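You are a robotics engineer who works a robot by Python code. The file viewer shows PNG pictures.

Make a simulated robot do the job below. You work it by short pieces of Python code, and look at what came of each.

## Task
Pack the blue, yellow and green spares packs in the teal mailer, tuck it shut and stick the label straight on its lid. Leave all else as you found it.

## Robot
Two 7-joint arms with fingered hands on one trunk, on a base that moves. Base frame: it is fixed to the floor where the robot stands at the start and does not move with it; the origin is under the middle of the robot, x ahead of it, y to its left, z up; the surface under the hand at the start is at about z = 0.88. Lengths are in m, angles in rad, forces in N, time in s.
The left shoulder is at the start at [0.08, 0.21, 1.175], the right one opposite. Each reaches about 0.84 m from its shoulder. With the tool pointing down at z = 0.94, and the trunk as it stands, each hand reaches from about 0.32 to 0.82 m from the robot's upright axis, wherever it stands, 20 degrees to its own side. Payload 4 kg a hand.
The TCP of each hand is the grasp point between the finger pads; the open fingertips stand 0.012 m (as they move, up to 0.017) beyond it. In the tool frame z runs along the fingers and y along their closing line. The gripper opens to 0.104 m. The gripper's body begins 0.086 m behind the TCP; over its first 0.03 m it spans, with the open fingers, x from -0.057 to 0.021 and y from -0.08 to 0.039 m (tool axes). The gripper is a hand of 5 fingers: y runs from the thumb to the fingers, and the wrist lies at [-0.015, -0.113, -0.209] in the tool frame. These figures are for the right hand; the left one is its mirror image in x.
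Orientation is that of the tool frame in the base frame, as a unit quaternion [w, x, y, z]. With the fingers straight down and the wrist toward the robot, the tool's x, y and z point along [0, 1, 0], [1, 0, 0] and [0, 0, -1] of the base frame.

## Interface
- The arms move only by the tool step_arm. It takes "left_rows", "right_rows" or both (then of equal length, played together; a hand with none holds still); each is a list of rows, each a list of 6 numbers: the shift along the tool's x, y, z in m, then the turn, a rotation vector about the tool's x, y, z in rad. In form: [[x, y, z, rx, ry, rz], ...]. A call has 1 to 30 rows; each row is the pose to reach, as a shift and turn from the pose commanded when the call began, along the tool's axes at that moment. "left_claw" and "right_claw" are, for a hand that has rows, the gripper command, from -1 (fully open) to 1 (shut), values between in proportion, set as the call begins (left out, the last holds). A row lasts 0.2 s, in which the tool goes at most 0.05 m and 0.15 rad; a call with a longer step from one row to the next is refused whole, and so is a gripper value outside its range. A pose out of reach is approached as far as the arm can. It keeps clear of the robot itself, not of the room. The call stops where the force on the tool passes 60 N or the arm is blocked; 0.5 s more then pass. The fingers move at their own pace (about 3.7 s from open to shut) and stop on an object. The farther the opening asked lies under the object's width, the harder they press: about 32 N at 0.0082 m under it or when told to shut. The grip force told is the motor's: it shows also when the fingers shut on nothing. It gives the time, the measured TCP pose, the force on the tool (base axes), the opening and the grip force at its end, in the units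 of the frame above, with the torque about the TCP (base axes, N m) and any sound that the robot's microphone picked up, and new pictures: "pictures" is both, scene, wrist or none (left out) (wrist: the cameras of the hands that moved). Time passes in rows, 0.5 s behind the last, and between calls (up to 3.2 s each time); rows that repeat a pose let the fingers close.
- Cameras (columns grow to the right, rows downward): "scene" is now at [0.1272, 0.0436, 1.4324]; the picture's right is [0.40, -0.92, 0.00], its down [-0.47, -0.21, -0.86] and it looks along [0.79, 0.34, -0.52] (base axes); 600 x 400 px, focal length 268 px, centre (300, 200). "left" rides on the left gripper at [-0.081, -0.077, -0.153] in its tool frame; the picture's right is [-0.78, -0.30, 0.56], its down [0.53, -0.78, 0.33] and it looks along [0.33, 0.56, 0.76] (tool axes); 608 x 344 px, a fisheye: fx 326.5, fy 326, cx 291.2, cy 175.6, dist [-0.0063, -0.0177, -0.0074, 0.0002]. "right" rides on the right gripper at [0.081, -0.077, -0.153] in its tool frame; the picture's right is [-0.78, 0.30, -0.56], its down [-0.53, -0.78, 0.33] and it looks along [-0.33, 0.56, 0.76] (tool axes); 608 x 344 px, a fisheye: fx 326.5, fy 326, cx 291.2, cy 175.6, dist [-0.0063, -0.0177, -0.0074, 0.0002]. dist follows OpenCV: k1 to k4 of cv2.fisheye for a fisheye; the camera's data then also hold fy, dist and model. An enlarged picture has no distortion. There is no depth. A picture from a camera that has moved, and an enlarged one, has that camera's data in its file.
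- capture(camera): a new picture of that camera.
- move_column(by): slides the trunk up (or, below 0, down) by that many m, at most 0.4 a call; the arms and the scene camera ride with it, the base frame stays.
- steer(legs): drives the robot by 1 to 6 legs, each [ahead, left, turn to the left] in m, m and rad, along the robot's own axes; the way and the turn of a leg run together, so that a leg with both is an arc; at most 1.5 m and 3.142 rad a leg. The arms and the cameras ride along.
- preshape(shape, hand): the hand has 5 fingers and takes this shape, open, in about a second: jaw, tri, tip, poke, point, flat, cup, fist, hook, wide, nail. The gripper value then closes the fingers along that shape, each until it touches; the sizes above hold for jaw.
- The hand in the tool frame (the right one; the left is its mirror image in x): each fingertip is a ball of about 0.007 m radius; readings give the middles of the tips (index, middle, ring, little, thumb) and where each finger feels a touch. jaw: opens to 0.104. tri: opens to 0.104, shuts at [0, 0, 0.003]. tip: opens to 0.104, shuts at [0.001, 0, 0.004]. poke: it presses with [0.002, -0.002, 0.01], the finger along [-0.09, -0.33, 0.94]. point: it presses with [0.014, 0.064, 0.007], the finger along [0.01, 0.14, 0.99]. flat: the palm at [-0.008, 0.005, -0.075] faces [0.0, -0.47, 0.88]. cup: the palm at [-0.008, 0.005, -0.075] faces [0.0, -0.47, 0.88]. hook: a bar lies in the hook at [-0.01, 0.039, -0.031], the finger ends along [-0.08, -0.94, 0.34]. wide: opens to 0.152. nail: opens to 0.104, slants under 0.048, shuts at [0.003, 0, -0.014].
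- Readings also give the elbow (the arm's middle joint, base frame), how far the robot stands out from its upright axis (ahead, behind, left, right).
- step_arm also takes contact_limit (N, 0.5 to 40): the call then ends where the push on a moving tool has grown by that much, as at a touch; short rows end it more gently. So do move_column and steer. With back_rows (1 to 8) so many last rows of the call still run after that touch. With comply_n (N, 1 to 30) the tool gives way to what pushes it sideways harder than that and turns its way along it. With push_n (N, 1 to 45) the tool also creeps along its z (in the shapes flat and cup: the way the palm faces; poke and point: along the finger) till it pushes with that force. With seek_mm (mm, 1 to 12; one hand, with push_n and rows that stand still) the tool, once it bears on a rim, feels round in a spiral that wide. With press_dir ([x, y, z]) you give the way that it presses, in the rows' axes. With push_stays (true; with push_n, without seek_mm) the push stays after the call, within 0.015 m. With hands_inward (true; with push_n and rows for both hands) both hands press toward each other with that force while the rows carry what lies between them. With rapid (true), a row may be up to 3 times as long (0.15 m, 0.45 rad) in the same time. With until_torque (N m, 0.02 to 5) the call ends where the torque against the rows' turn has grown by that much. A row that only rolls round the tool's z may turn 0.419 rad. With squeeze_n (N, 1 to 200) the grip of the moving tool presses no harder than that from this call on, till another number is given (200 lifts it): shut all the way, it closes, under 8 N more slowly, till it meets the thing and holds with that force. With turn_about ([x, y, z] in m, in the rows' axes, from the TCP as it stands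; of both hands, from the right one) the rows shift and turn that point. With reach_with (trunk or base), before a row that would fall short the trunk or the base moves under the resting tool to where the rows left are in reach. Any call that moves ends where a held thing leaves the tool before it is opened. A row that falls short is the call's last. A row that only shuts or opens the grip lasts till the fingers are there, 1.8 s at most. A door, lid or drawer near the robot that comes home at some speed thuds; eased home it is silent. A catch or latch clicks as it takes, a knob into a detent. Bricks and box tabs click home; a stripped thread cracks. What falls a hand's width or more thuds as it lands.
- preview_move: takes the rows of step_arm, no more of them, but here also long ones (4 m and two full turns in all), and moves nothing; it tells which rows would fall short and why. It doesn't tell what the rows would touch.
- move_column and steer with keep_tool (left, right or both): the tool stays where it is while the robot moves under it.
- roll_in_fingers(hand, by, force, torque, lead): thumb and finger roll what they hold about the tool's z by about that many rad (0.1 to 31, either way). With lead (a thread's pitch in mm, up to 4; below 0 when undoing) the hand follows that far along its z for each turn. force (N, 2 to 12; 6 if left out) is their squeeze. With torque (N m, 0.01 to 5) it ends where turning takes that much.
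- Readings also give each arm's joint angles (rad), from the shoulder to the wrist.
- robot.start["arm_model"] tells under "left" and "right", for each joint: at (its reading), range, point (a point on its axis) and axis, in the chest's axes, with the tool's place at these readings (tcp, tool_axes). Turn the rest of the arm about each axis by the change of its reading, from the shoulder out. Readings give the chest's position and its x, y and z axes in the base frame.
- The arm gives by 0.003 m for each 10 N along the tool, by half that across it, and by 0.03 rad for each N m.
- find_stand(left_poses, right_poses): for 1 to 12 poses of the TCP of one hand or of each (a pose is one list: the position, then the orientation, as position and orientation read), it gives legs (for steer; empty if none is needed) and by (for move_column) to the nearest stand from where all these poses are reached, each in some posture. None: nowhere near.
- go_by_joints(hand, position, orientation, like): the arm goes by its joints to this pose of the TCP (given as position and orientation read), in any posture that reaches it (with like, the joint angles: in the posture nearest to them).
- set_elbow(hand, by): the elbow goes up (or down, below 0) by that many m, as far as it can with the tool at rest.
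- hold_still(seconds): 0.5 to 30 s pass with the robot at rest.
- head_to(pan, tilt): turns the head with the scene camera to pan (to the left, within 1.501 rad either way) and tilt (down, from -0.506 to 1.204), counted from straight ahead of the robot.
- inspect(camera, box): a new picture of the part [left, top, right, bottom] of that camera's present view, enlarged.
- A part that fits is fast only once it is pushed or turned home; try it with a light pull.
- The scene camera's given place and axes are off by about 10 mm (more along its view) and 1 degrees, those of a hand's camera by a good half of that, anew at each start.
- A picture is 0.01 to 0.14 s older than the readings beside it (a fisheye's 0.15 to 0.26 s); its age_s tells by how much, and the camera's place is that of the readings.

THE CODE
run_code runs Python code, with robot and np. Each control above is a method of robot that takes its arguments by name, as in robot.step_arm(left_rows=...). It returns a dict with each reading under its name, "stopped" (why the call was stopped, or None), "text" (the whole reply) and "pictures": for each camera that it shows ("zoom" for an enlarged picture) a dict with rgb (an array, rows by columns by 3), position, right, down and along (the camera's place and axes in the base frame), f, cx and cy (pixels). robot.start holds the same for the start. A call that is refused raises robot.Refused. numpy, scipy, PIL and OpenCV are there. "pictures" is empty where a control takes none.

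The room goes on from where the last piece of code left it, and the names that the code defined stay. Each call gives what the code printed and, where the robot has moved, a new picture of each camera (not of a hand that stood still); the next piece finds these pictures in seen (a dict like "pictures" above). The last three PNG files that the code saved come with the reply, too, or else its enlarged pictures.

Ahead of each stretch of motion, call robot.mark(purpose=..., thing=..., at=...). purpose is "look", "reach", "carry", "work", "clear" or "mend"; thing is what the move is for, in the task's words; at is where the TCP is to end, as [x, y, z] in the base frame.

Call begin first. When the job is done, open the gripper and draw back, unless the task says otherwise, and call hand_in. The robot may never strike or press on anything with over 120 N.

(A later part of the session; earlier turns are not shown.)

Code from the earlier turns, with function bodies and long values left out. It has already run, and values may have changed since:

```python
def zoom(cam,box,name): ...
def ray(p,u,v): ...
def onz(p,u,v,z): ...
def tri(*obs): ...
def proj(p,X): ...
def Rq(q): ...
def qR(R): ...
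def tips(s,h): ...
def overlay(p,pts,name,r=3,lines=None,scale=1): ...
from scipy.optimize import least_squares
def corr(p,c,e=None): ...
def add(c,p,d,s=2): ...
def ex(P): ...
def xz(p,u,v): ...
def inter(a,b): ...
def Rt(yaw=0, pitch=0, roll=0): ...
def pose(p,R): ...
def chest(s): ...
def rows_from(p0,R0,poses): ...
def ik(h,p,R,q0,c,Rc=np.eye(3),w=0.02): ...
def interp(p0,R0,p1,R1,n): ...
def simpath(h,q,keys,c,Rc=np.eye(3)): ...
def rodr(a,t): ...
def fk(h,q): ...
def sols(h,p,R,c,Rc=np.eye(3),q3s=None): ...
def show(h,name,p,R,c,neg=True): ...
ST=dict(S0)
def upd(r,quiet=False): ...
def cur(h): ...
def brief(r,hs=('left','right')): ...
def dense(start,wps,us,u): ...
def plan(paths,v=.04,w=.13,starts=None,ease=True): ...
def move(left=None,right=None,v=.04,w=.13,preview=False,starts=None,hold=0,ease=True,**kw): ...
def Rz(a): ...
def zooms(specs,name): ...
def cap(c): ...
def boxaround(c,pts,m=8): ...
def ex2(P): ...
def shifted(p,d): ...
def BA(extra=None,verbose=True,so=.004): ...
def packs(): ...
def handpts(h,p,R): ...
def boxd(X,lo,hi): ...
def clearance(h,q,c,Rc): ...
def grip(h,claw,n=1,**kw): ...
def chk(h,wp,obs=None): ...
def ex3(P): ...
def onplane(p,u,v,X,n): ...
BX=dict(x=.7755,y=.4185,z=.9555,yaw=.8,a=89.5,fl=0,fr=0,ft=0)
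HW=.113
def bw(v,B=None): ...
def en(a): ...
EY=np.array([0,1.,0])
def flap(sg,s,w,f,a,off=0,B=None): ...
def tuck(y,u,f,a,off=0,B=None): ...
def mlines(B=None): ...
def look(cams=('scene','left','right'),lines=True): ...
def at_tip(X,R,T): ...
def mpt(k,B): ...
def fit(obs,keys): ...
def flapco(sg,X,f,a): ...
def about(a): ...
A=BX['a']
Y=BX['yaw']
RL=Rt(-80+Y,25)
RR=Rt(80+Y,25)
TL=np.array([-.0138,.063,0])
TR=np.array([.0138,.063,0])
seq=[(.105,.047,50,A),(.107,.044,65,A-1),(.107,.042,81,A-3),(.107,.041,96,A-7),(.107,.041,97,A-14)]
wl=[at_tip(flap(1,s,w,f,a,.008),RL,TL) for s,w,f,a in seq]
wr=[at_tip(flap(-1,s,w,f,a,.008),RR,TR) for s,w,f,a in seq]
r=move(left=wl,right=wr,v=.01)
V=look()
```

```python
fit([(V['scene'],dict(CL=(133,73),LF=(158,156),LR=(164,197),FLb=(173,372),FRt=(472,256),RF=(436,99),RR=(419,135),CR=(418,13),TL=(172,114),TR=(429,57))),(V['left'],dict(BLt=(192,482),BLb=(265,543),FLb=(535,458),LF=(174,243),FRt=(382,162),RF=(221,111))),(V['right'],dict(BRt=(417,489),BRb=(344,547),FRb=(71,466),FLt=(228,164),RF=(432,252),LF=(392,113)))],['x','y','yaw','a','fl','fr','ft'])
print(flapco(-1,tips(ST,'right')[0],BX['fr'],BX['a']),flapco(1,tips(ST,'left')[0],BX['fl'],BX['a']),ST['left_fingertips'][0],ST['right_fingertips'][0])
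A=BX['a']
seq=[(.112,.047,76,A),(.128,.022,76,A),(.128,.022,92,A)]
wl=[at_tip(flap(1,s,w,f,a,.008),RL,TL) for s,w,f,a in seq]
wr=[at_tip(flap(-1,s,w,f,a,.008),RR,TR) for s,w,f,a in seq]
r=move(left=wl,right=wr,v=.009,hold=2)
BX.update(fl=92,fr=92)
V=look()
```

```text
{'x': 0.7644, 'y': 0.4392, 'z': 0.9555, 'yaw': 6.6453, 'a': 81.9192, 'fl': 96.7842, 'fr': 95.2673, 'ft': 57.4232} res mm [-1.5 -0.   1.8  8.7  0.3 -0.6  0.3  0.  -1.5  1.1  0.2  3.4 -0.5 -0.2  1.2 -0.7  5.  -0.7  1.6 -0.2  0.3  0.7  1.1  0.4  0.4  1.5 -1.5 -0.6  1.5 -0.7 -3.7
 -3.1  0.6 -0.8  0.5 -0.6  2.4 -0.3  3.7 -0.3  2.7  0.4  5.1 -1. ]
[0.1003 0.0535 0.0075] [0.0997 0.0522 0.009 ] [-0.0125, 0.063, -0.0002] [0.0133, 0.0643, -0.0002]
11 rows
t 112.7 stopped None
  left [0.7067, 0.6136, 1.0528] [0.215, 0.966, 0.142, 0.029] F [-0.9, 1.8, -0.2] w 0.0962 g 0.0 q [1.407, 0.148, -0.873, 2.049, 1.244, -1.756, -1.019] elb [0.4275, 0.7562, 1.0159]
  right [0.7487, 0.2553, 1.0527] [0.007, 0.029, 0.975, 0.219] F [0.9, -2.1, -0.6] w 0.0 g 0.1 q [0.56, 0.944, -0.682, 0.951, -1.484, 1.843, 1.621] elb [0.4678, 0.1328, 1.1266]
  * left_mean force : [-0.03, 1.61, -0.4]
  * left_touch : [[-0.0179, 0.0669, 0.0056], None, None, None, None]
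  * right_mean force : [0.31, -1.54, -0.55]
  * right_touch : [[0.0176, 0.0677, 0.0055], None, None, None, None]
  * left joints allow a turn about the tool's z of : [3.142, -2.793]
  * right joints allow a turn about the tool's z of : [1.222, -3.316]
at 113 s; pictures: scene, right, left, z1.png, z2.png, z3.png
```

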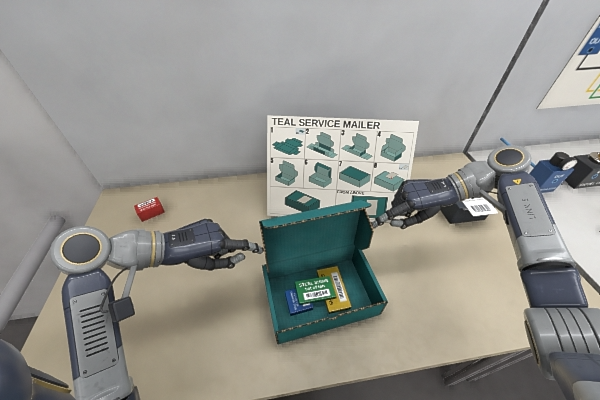

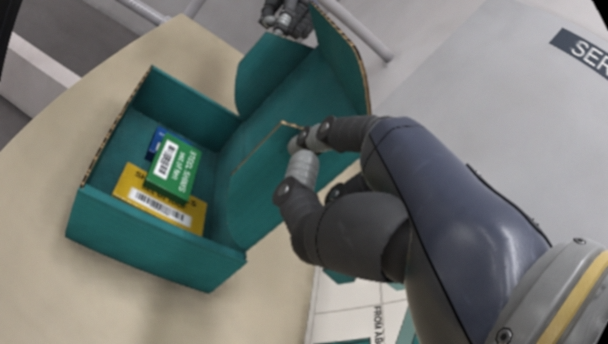

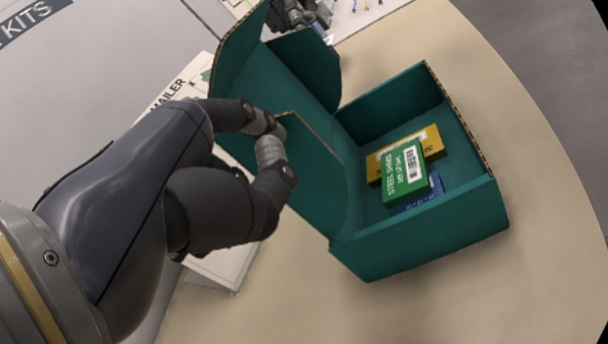

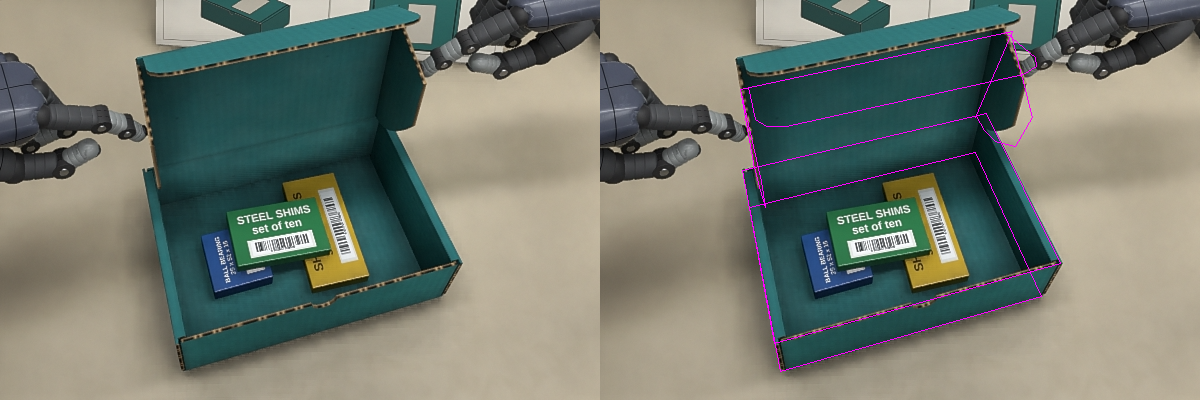

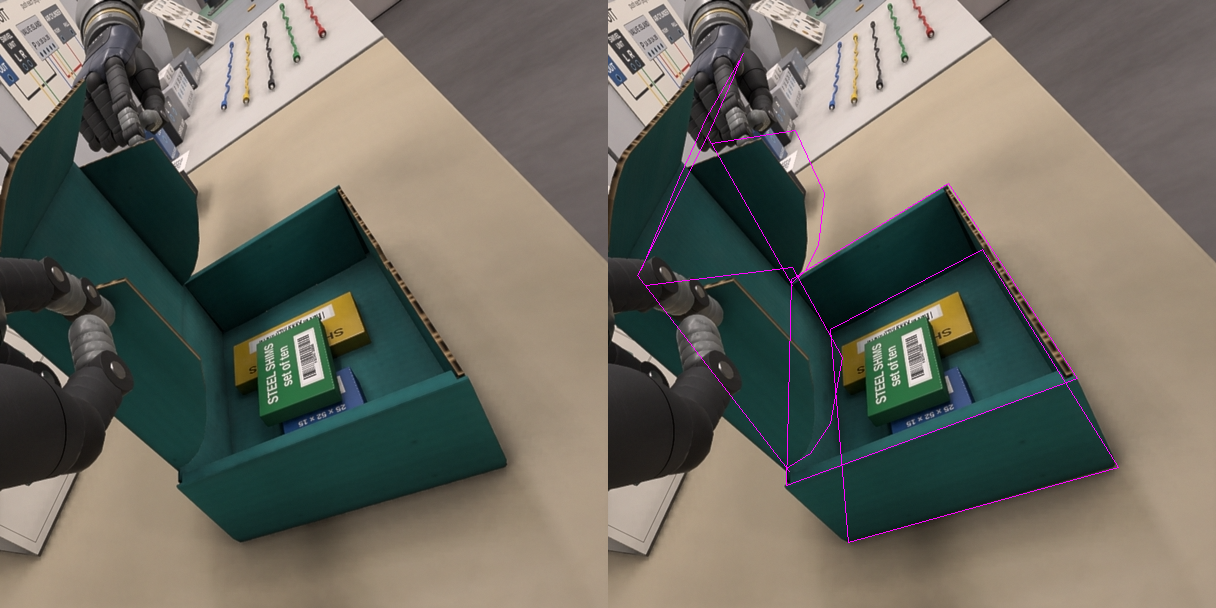

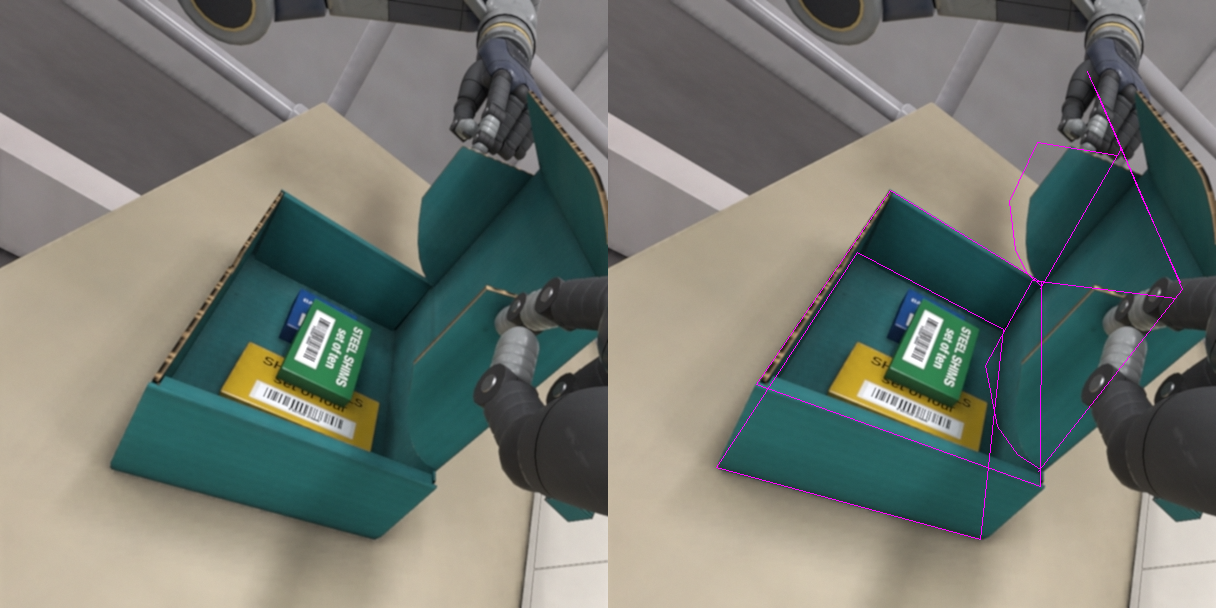

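```python
fit([(V['scene'],dict(CL=(136,57),LR=(160,186),FLb=(181,372),FRt=(461,261),RF=(423,85),RR=(414,124),CR=(409,7),TL=(171,75),TR=(405,23))),(V['left'],dict(BLt=(177,487),BLb=(239,542),FLb=(507,464),LF=(126,280),LR=(201,360),FRt=(338,185),RF=(153,140))),(V['right'],dict(BRt=(437,487),BRb=(377,540),FRb=(110,466),FLt=(283,190),RF=(487,287),RR=(414,362),LF=(463,148)))],['x','y','yaw','a','fl','fr','ft'])
cr=flapco(-1,tips(ST,'right')[0],BX['fr'],BX['a']);cl=flapco(1,tips(ST,'left')[0],BX['fl'],BX['a'])
print(cr,cl,ST['left_fingertips'][0],ST['right_fingertips'][0])
```

```text
{'x': 0.7659, 'y': 0.4387, 'z': 0.9555, 'yaw': 6.7351, 'a': 92.4114, 'fl': 88.945, 'fr': 92.2124, 'ft': 55.5826} res mm [-0.6  1.3 -1.2  0.5  0.4 -2.1 -0.3  0.1  0.5 -0.5 -1.6  1.8 -8.6 -1.7  3.5 -1.7  1.3  0.9 -0.1 -1.  -0.1 -0.  -0.2  1.3 -0.6 -1.3 -0.9 -1.6  0.3 -0.9  0.3
 -3.1 -1.6  0.7 -1.6  0.6  0.8  2.3  0.7  1.3 -1.6  0.5 -0.7  0.1 -0.9 -1. ]
[0.121  0.0458 0.0104] [0.1218 0.0462 0.0093] [-0.0126, 0.062, 0.0] [0.0127, 0.0626, 0.0012]
at 113 s; pictures: none, as the robot has not moved
```

```python
seq=[(.12,.046,f,a) for f,a in [(93,86),(94,78),(94,68),(94,58)]]
wl=[at_tip(flap(1,s,w,f,a,.009),RL,TL) for s,w,f,a in seq]
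wr=[at_tip(flap(-1,s,w,f,a,.009),RR,TR) for s,w,f,a in seq]
r=move(left=wl,right=wr,v=.009,hold=1)
BX.update(fl=94,fr=94,a=58)
V=look()
```

```text
12 rows
t 115.8 stopped None
  left [0.6483, 0.6006, 1.0053] [0.215, 0.966, 0.142, 0.029] F [-0.2, 1.2, 0.6] w 0.0962 g 0.1 q [1.367, -0.278, -0.604, 2.136, 1.0, -1.962, -1.389] elb [0.3721, 0.6375, 1.0288]
  right [0.6883, 0.2506, 1.0055] [0.006, 0.03, 0.976, 0.215] F [-0.1, -0.8, 0.3] w 0.0961 g 0.1 q [0.794, 0.787, -0.873, 1.152, -1.468, 1.822, 1.583] elb [0.4019, 0.1314, 1.0942]
  * left joints allow a turn about the tool's z of : [0.349, -1.396]
  * right joints allow a turn about the tool's z of : [1.396, -4.712]
at 116 s; pictures: scene, right, left, z1.png, z2.png, z3.png
```

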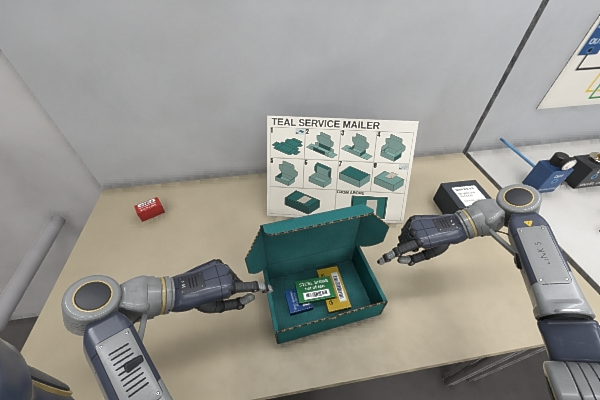

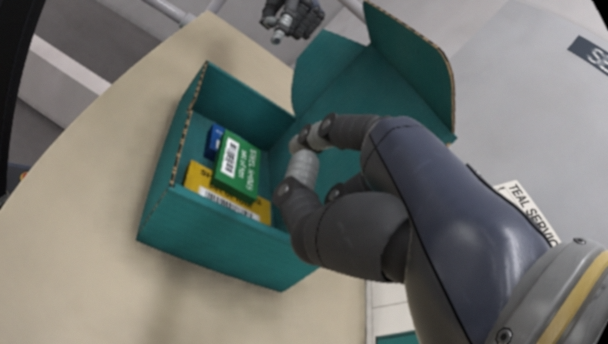

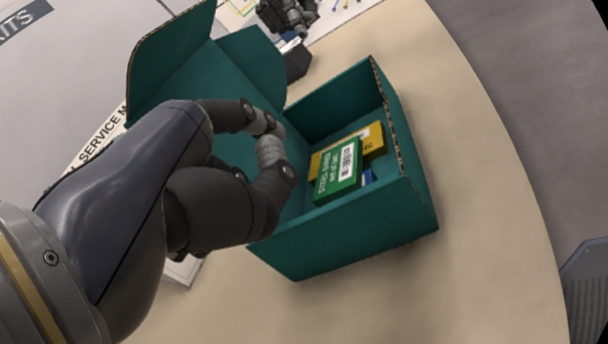

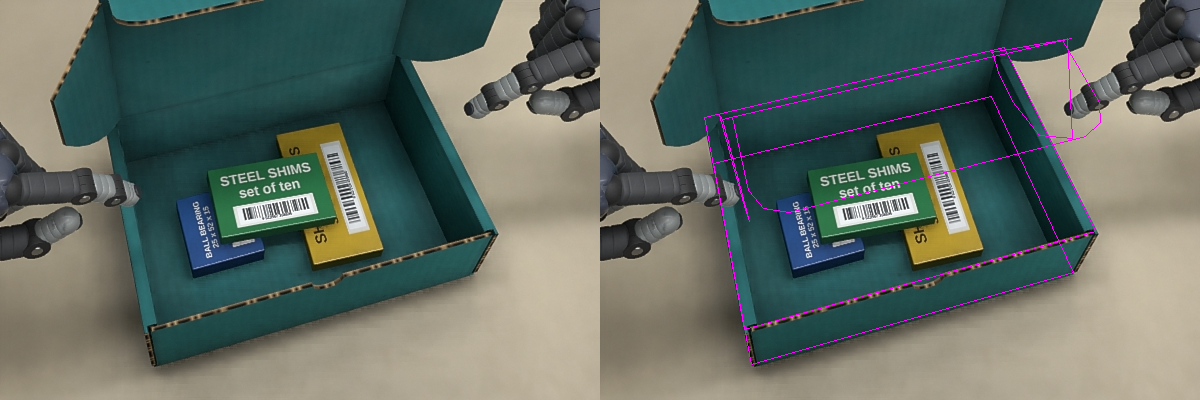

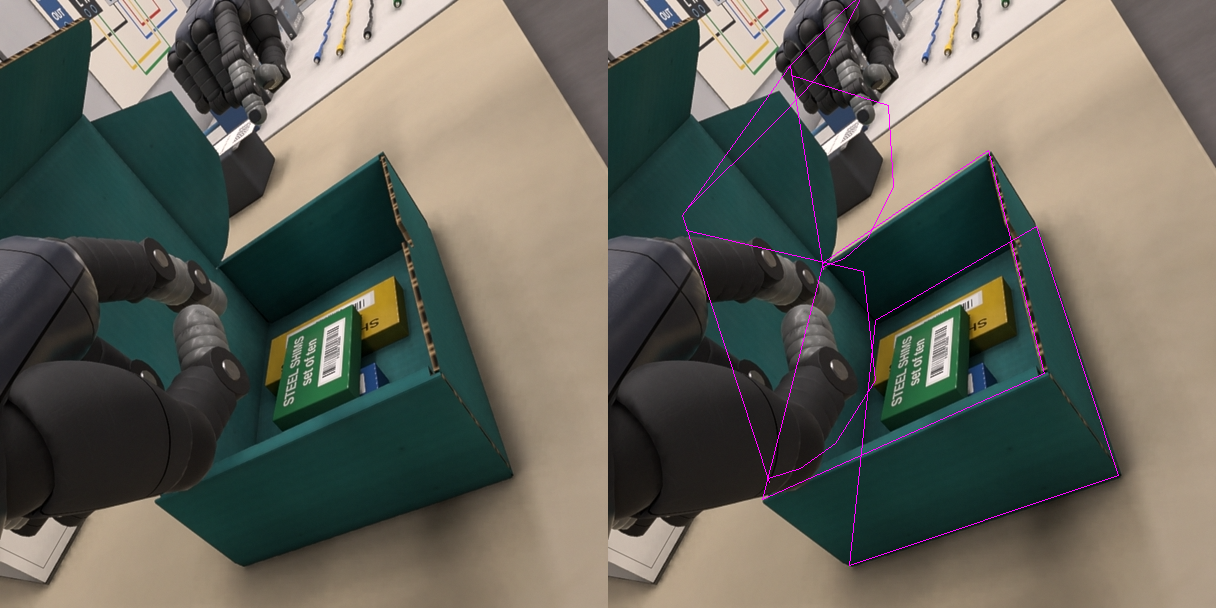

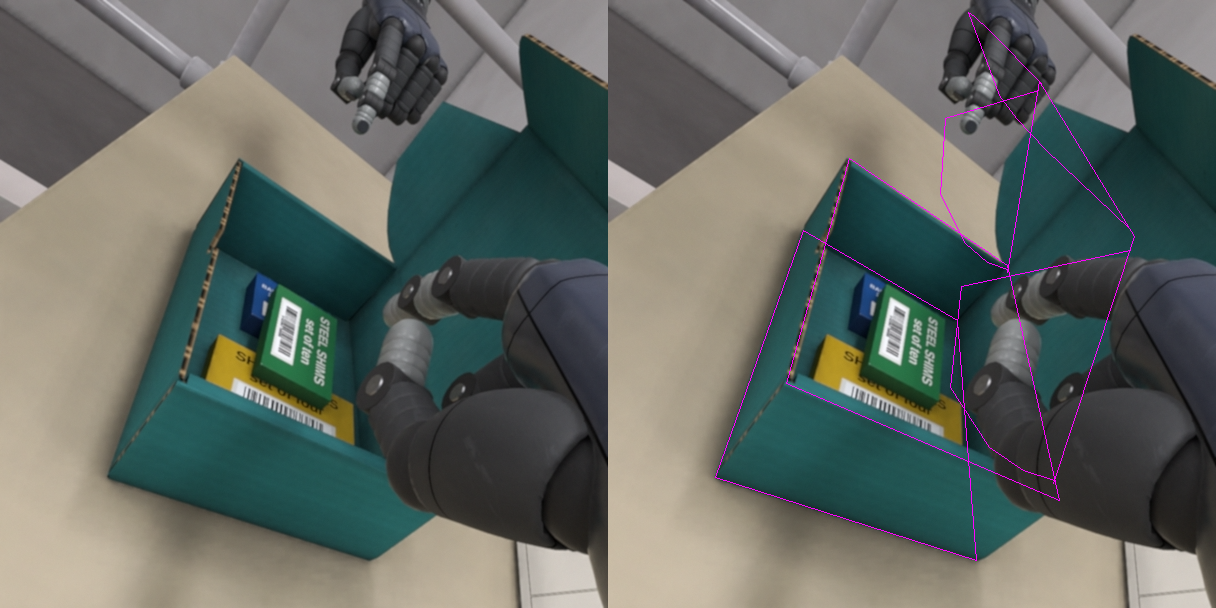

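```python
BX.update(a=87,fl=47,fr=47,ft=57)
fit([(V['scene'],dict(LF=(51,99),LR=(61,145),FLb=(153,367),FRt=(498,231),RR=(484,45))),(V['left'],dict(BLt=(155,502),BLb=(245,567),FLb=(512,475),FRt=(383,152),RF=(172,91))),(V['right'],dict(BRb=(370,560),FRb=(107,476),FLt=(239,159),LF=(441,102)))],['x','y','yaw','a','fl','fr'])
Y=BX['yaw'];A=BX['a']
JT=np.array([0,-.0592,.002]);JI=np.array([.0057,.0588,.0034])
def corner(sT,wT,f,a,sI,offI=.0095,offT=.0088):
    T0=flap(-1,sT,wT,92,a,offT);e,n=en(a)
    I0=bw(e*sI-n*offI-HW*EY);d=Rz(BX['yaw'])@EY;D=np.linalg.norm(JI-JT)
    v=I0-T0;t=-(v@d)+np.sqrt((v@d)**2-v@v+D*D);v=v+t*d
    s=least_squares(lambda x:Rt(x[0],x[1])@(JI-JT)-v,[80,25]);R=Rt(*s.x)
    return at_tip(flap(-1,sT,wT,f,a,offT),R,JT),s.x
for a,sI in((A,.153),(70,.15),(55,.147),(40,.143)): print(a,corner(.105,.042,92,a,sI)[0][0],corner(.105,.042,92,a,sI)[1])
pre,ang=corner(.105,.038,42,A,.153,offT=.012)
out=Rz(Y)@np.array([0,-1.,0])
wr=[([.71,.185,1.04],Rt(82,25)),(pre[0]+out*.13+[-.02,0,-.01],Rt(75,24)),(pre[0]+out*.10+[.005,0,0],pre[1])]
RL=Rt(-70,22)
wl=[at_tip(flap(1,.11,.09,58,A,.012),Rt(-72,24),TL),at_tip(flap(1,.107,.07,36,A,.014),Rt(-71,23),TL),at_tip(flap(1,.105,.038,42,A,.013),RL,TL)]
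seq=[(92,A,.153),(93,70,.15),(93,55,.147),(93,40,.143)]
wr2=[pre]+[corner(.105,.042,f,a,sI)[0] for f,a,sI in seq];wl2=[wl[-1]]+[at_tip(flap(1,.105,.042,f,a,.009),RL,TL) for f,a,sI in seq]
print([x[0] for x in wr],flap(-1,.126,.064,BX['fr'],A))
r=move(left=wl+wl2,right=wr+wr2,preview=True,v=.02)
```

```text
{'x': 0.7653, 'y': 0.4391, 'z': 0.9555, 'yaw': 6.9839, 'a': 88.2318, 'fl': 50.0001, 'fr': 50.8596, 'ft': 57.0} res mm [-1.2  1.9  0.6  0.2 -0.4 -0.4 -1.3  0.1 -0.4 -0.3  0.3 -1.4 -1.4 -0.9  0.5 -0.1 -1.5 -1.5 -1.2 -2.2 -0.9 -0.2  0.2  0.7  1.1 -0.6  1.4 -1. ]
88.23180491883156 [0.7562 0.3621 1.0865] [65.9794 25.5206]
70 [0.7179 0.3583 1.0721] [74.6946 31.238 ]
55 [0.6916 0.356  1.0517] [83.0496 33.5834]
40 [0.672  0.3548 1.025 ] [91.2808 33.5762]
[[0.71, 0.185, 1.04], array([0.7791, 0.2084, 1.0772]), array([0.8004, 0.2381, 1.0872])] [0.7309 0.2803 1.0799]
25 rows: every row is in reach
left fingertips at the last pose, as now bent (base frame): [[0.643, 0.547, 0.99], [0.636, 0.636, 1.017], [0.648, 0.645, 1.021], [0.659, 0.651, 1.026], [0.625, 0.583, 1.003]]
right fingertips at the last pose, as now bent (base frame): [[0.657, 0.408, 1.06], [0.682, 0.319, 1.069], [0.698, 0.315, 1.071], [0.71, 0.312, 1.076], [0.653, 0.367, 1.065]]
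at 116 s; pictures: scene
```

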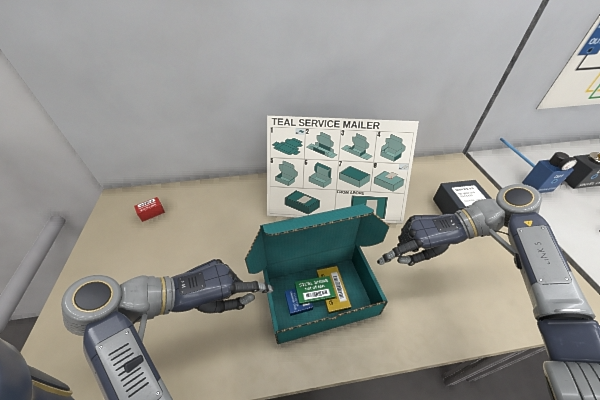

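```python
wl=[at_tip(flap(1,.11,.094,60,A,.012),Rt(-72,24),TL),at_tip(flap(1,.107,.075,38,A,.014),Rt(-71,23),TL),at_tip(flap(1,.105,.038,44,A,.013),RL,TL)]
robot.mark(purpose='mend',thing='side flaps and lid of the teal mailer',at=[float(x) for x in pre[0]])
r=move(left=wl,right=wr,v=.028)
r=upd(robot.preshape(shape='jaw',hand='right'),True);print(r['right_fingertips'],r['right_gripper_width'])
r=move(right=[pre],v=.02,right_claw=-1)
print(ST['right_fingertips'])
V=look()
```

```text
9 rows
t 121.2 stopped None
  left [0.7191, 0.647, 1.037] [0.186, 0.967, 0.171, 0.036] F [0.1, 0.3, 0.0] w 0.0962 g 0.1 q [-1.262, -0.574, 1.616, 2.007, 1.482, -1.365, -0.967] elb [0.4005, 0.8816, 1.0635]
  right [0.8006, 0.2405, 1.0879] [0.04, 0.18, 0.959, 0.215] F [0.2, 0.5, 0.7] w 0.0961 g 0.1 q [0.654, 1.033, -0.836, 1.012, -1.361, 1.539, 1.834] elb [0.4594, 0.1078, 1.1485]
  * left joints allow a turn about the tool's z of : [1.222, -2.269]
  * right joints allow a turn about the tool's z of : [0.873, -1.047]
[[0.006, 0.0593, 0.0031], [-0.011, 0.0513, 0.0043], [-0.0272, 0.0531, 0.002], [-0.0432, 0.0461, -0.0135], [0.0008, -0.0549, 0.0027]] 0.093
7 rows
t 124.6 stopped None
  right [0.784, 0.3359, 1.0868] [0.041, 0.185, 0.958, 0.215] F [0.1, -0.2, -0.3] w 0.0962 g 0.1 q [0.627, 0.895, -0.895, 1.33, -1.473, 1.381, 2.065] elb [0.4469, 0.1294, 1.1187]
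  * right joints allow a turn about the tool's z of : [0.698, -5.236]
[[0.006, 0.0593, 0.0031], [-0.0109, 0.0594, 0.0039], [-0.0275, 0.0586, 0.0009], [-0.0429, 0.0573, -0.0181], [0.0, -0.0602, 0.0009]]
at 127 s; pictures: scene, right, left, z1.png, z2.png, z3.png
```

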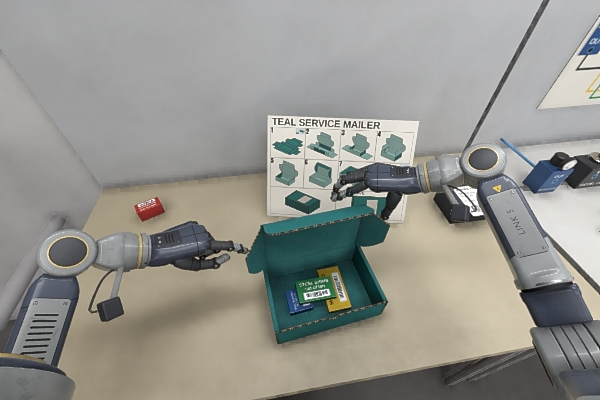

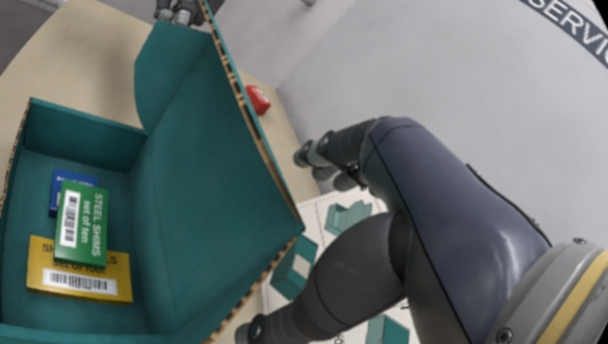

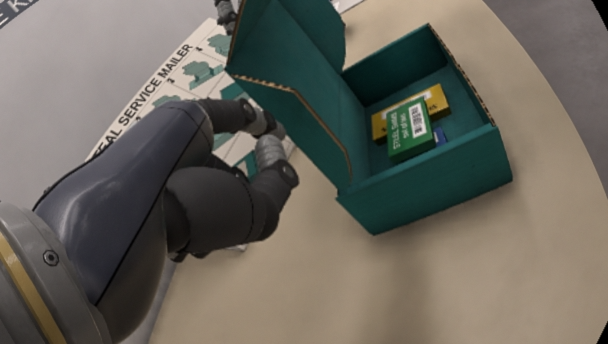

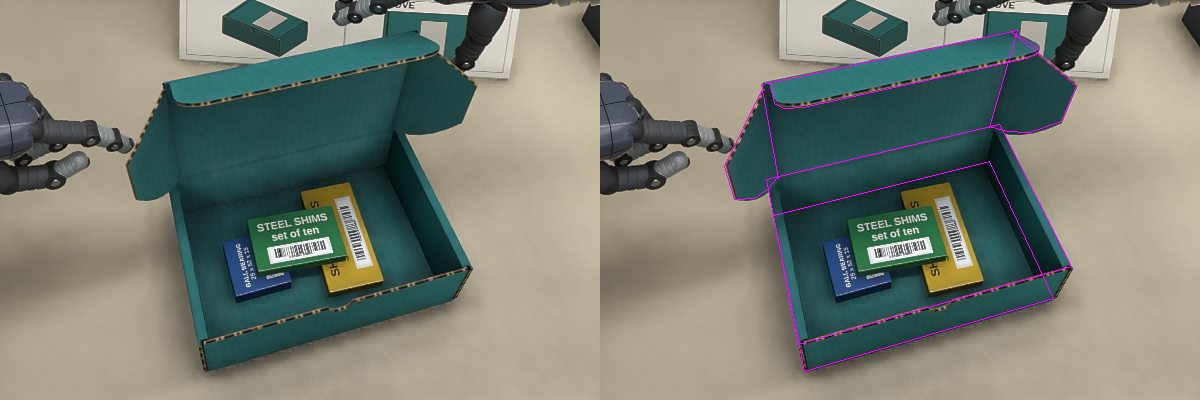

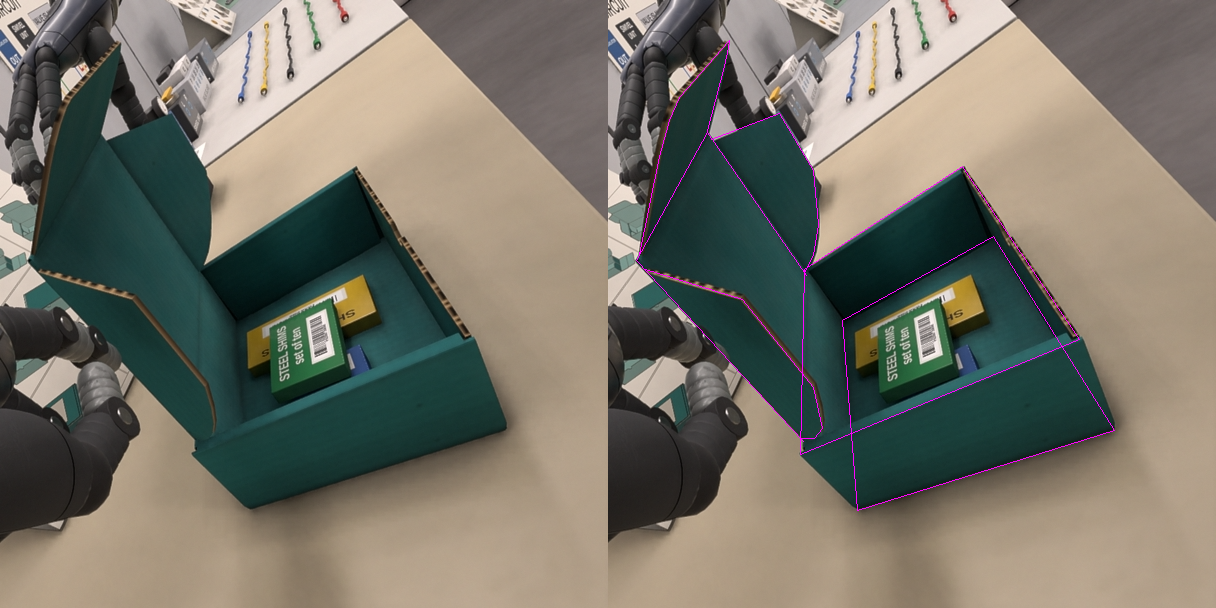

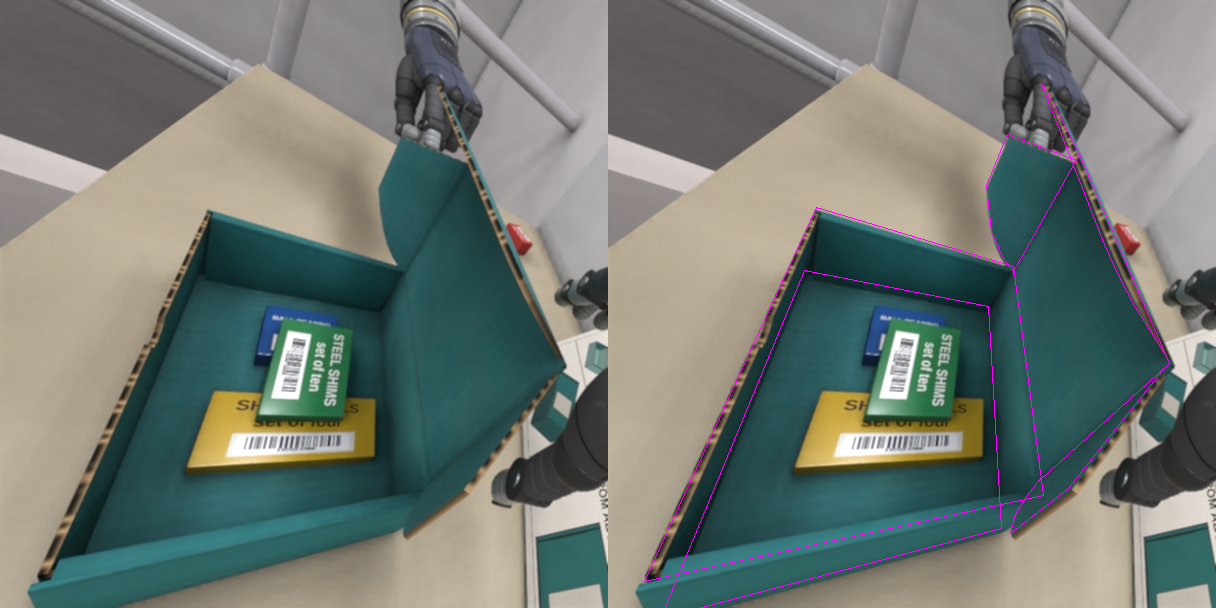

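```python
seq=[(.038,55,A,.153),(.04,75,A,.153),(.042,94,A-1,.153),(.042,95,76,.151)]
wr=[corner(.105,w,f,a,sI)[0] for w,f,a,sI in seq];wl=[at_tip(flap(1,.105,w,f,a,.0085),RL,TL) for w,f,a,sI in seq]
robot.mark(purpose='work',thing='side flaps and lid of the teal mailer',at=[.672,.355,1.025])
r=move(left=wl,right=wr,v=.01,w=.06)
BX.update(fl=95,fr=95,a=76)
V=look()
```

```text
9 rows
t 129.1 stopped None
  left [0.6775, 0.6078, 1.0233] [0.188, 0.967, 0.17, 0.037] F [0.3, 1.3, 0.2] w 0.0 g 0.0 q [-0.981, -0.524, 1.239, 2.15, 1.354, -1.281, -0.949] elb [0.3608, 0.8621, 1.0567]
  right [0.7287, 0.3615, 1.0793] [0.041, 0.153, 0.954, 0.255] F [0.7, -2.5, 1.2] w 0.0948 g 0.1 q [0.749, 0.73, -0.944, 1.524, -1.461, 1.414, 2.044] elb [0.4042, 0.1438, 1.0813]
  * left_touch : [[-0.0191, 0.0687, 0.0052], None, None, None, None]
  * right_touch : [None, None, None, None, [0.002, -0.0517, 0.0049]]
  * left joints allow a turn about the tool's z of : [1.222, -2.094]
  * right joints allow a turn about the tool's z of : [0.873, -5.411]
at 131 s; pictures: scene, right, left, z1.png, z2.png, z3.png
```

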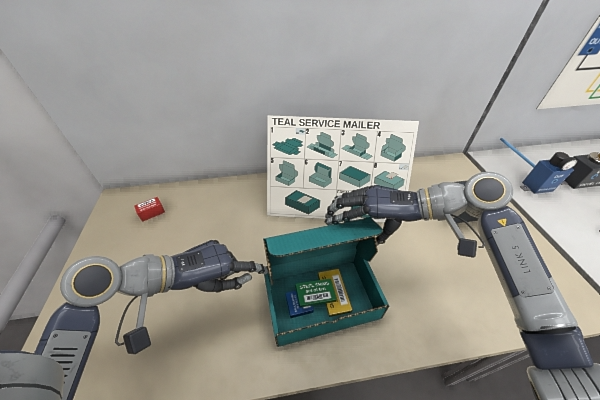

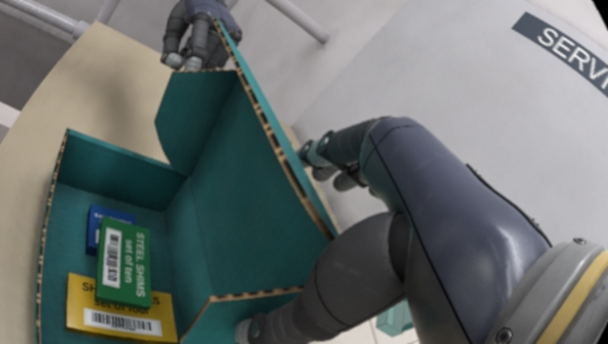

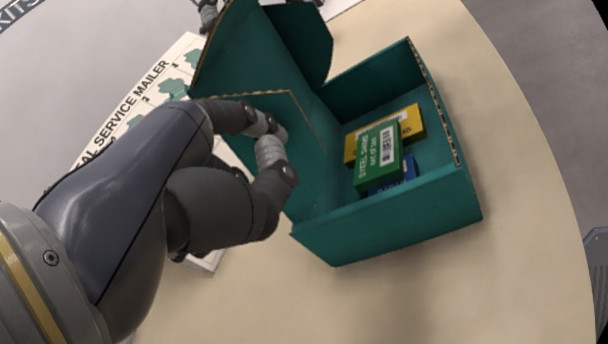

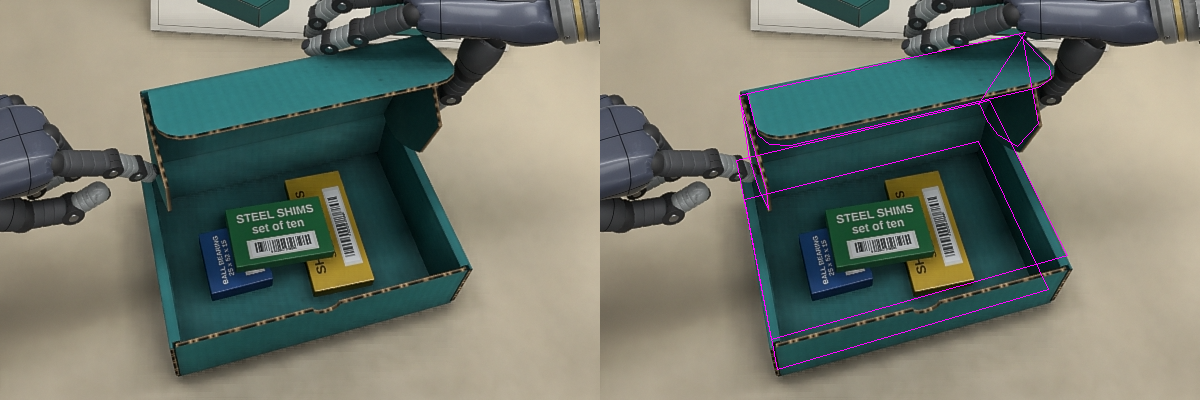

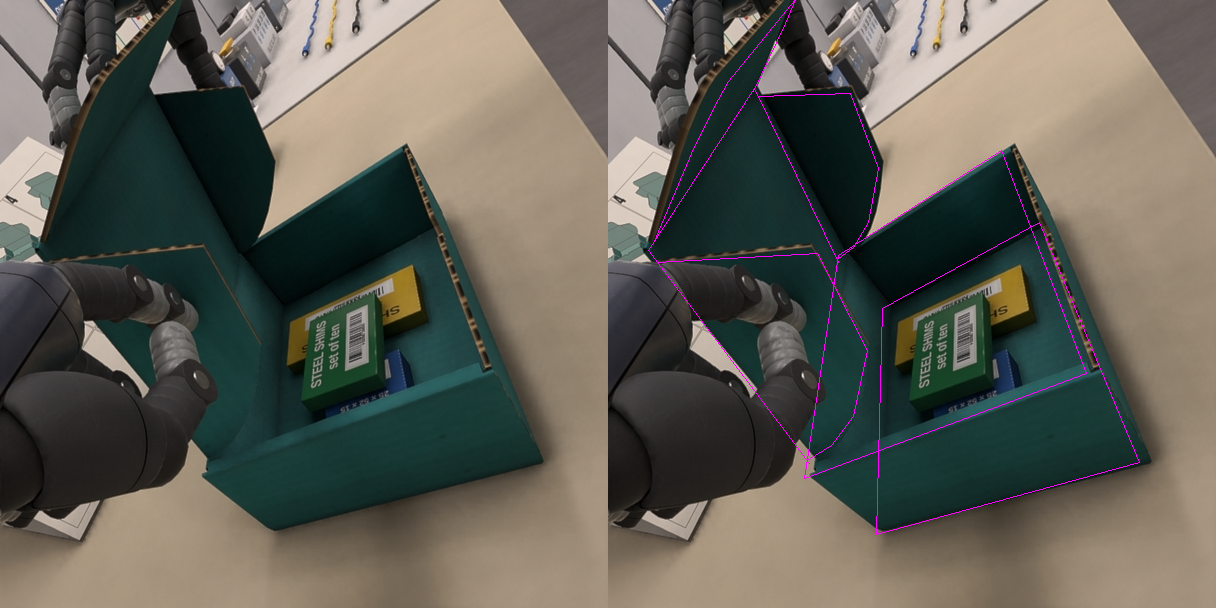

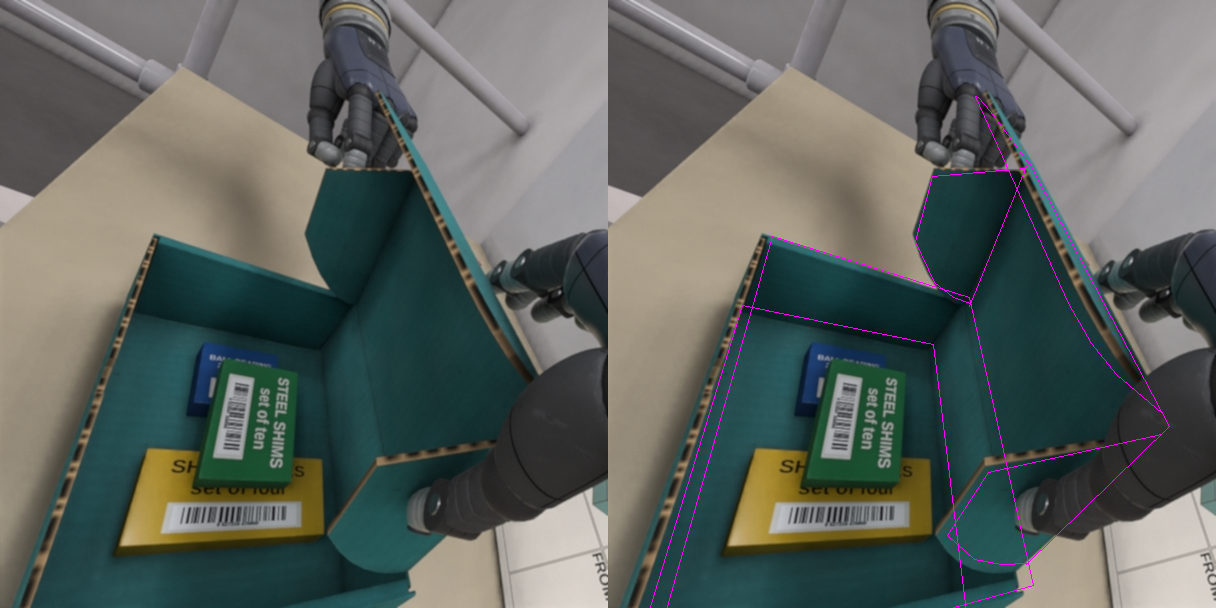

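```python
fit([(V['scene'],dict(CL=(141,92),LR=(169,209),FLb=(177,377),FRt=(472,267),RF=(440,125),RR=(423,151),CR=(421,36),TL=(180,139),TR=(437,84))),(V['left'],dict(BLt=(203,474),BLb=(274,531),FLb=(544,461),LF=(203,246),LR=(260,343),FRt=(406,145),RF=(244,89),RR=(275,160),CL=(33,243))),(V['right'],dict(FLt=(155,235),RF=(378,461),RR=(329,534),LF=(325,170),LR=(305,234)))],['x','y','yaw','a','fl','fr','ft'])
def lidco(X):
    v=Rz(BX['yaw']).T@(np.array(X)-bw([0,0,0]));e,n=en(BX['a']);return np.array([v@e,v[1],-v@n])
print(flapco(-1,tips(ST,'right')[4],BX['fr'],BX['a']),flapco(1,tips(ST,'left')[0],BX['fl'],BX['a']),lidco(tips(ST,'right')[0]))
seq=[(.043,95,72,.15),(.043,95,62,.147),(.042,94,52,.144),(.04,92,42,.142)]
wr=[corner(.105,w,f,a,sI)[0] for w,f,a,sI in seq];wl=[at_tip(flap(1,.105,w,f,a,.009),RL,TL) for w,f,a,sI in seq]
print([x[0] for x in wr],[x[0] for x in wl])
```

```text
{'x': 0.758, 'y': 0.4382, 'z': 0.9555, 'yaw': 6.1438, 'a': 78.7086, 'fl': 95.6435, 'fr': 94.6383, 'ft': 56.4132} res mm [-2.1  0.8 -0.8  1.3 -0.7 -0.  -1.5 -0.3  0.7 -0.2 -1.5 -0.3  3.9 -2.1  4.7 -0.2  0.7 -0.5  0.7  1.2  0.9  0.9  0.6  1.2  0.5 -0.1  0.3  0.3 -0.6 -0.9 -0.6
 -2.6 -0.4 -0.1  1.   3.   0.6 -2.3 -0.5  1.1 -0.  -1.   1.1  0.5  0.4  1.3]
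[0.1026 0.0371 0.0089] [0.1019 0.0417 0.0076] [ 0.1519 -0.0225  0.009 ]
[array([0.7124, 0.3605, 1.0739]), array([0.694 , 0.3593, 1.0611]), array([0.6789, 0.358 , 1.0458]), array([0.6668, 0.3563, 1.0291])] [array([0.6648, 0.6075, 1.0183]), array([0.651 , 0.606 , 1.0041]), array([0.6406, 0.6057, 0.9885]), array([0.6337, 0.6065, 0.9722])]
at 131 s; pictures: none, as the robot has not moved
```

```python
seq=[(.04,95,72,.151),(.04,95,65,.149),(.04,94,58,.147)]
wr=[corner(.103,w,f,a,sI)[0] for w,f,a,sI in seq];wl=[at_tip(flap(1,.103,w+.002,f,a,.0085),RL,TL) for w,f,a,sI in seq]
r=move(left=wl,right=wr,v=.01,w=.06)
BX.update(fl=94,fr=94,a=58)
V=look()
```

```text
7 rows
t 135.8 stopped None
  left [0.6476, 0.6052, 0.996] [0.186, 0.967, 0.171, 0.032] F [-1.0, 1.6, -0.5] w 0.096 g 0.0 q [-0.775, -0.625, 0.967, 2.169, 1.368, -1.161, -1.051] elb [0.3174, 0.8746, 1.0775]
  right [0.6901, 0.3576, 1.0556] [0.021, 0.071, 0.956, 0.285] F [1.4, -0.9, 1.9] w 0.091 g 0.1 q [0.805, 0.668, -0.969, 1.47, -1.37, 1.576, 1.859] elb [0.387, 0.1538, 1.0701]
  * left_touch : [[-0.0178, 0.0677, 0.0049], None, None, None, None]
  * right_touch : [[0.0102, 0.0482, 0.0057], None, None, None, [0.002, -0.05, 0.0039]]
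  * left joints allow a turn about the tool's z of : [1.396, -2.269]
  * right joints allow a turn about the tool's z of : [1.047, -5.061]
at 138 s; pictures: scene, right, left, z1.png, z2.png, z3.png
```

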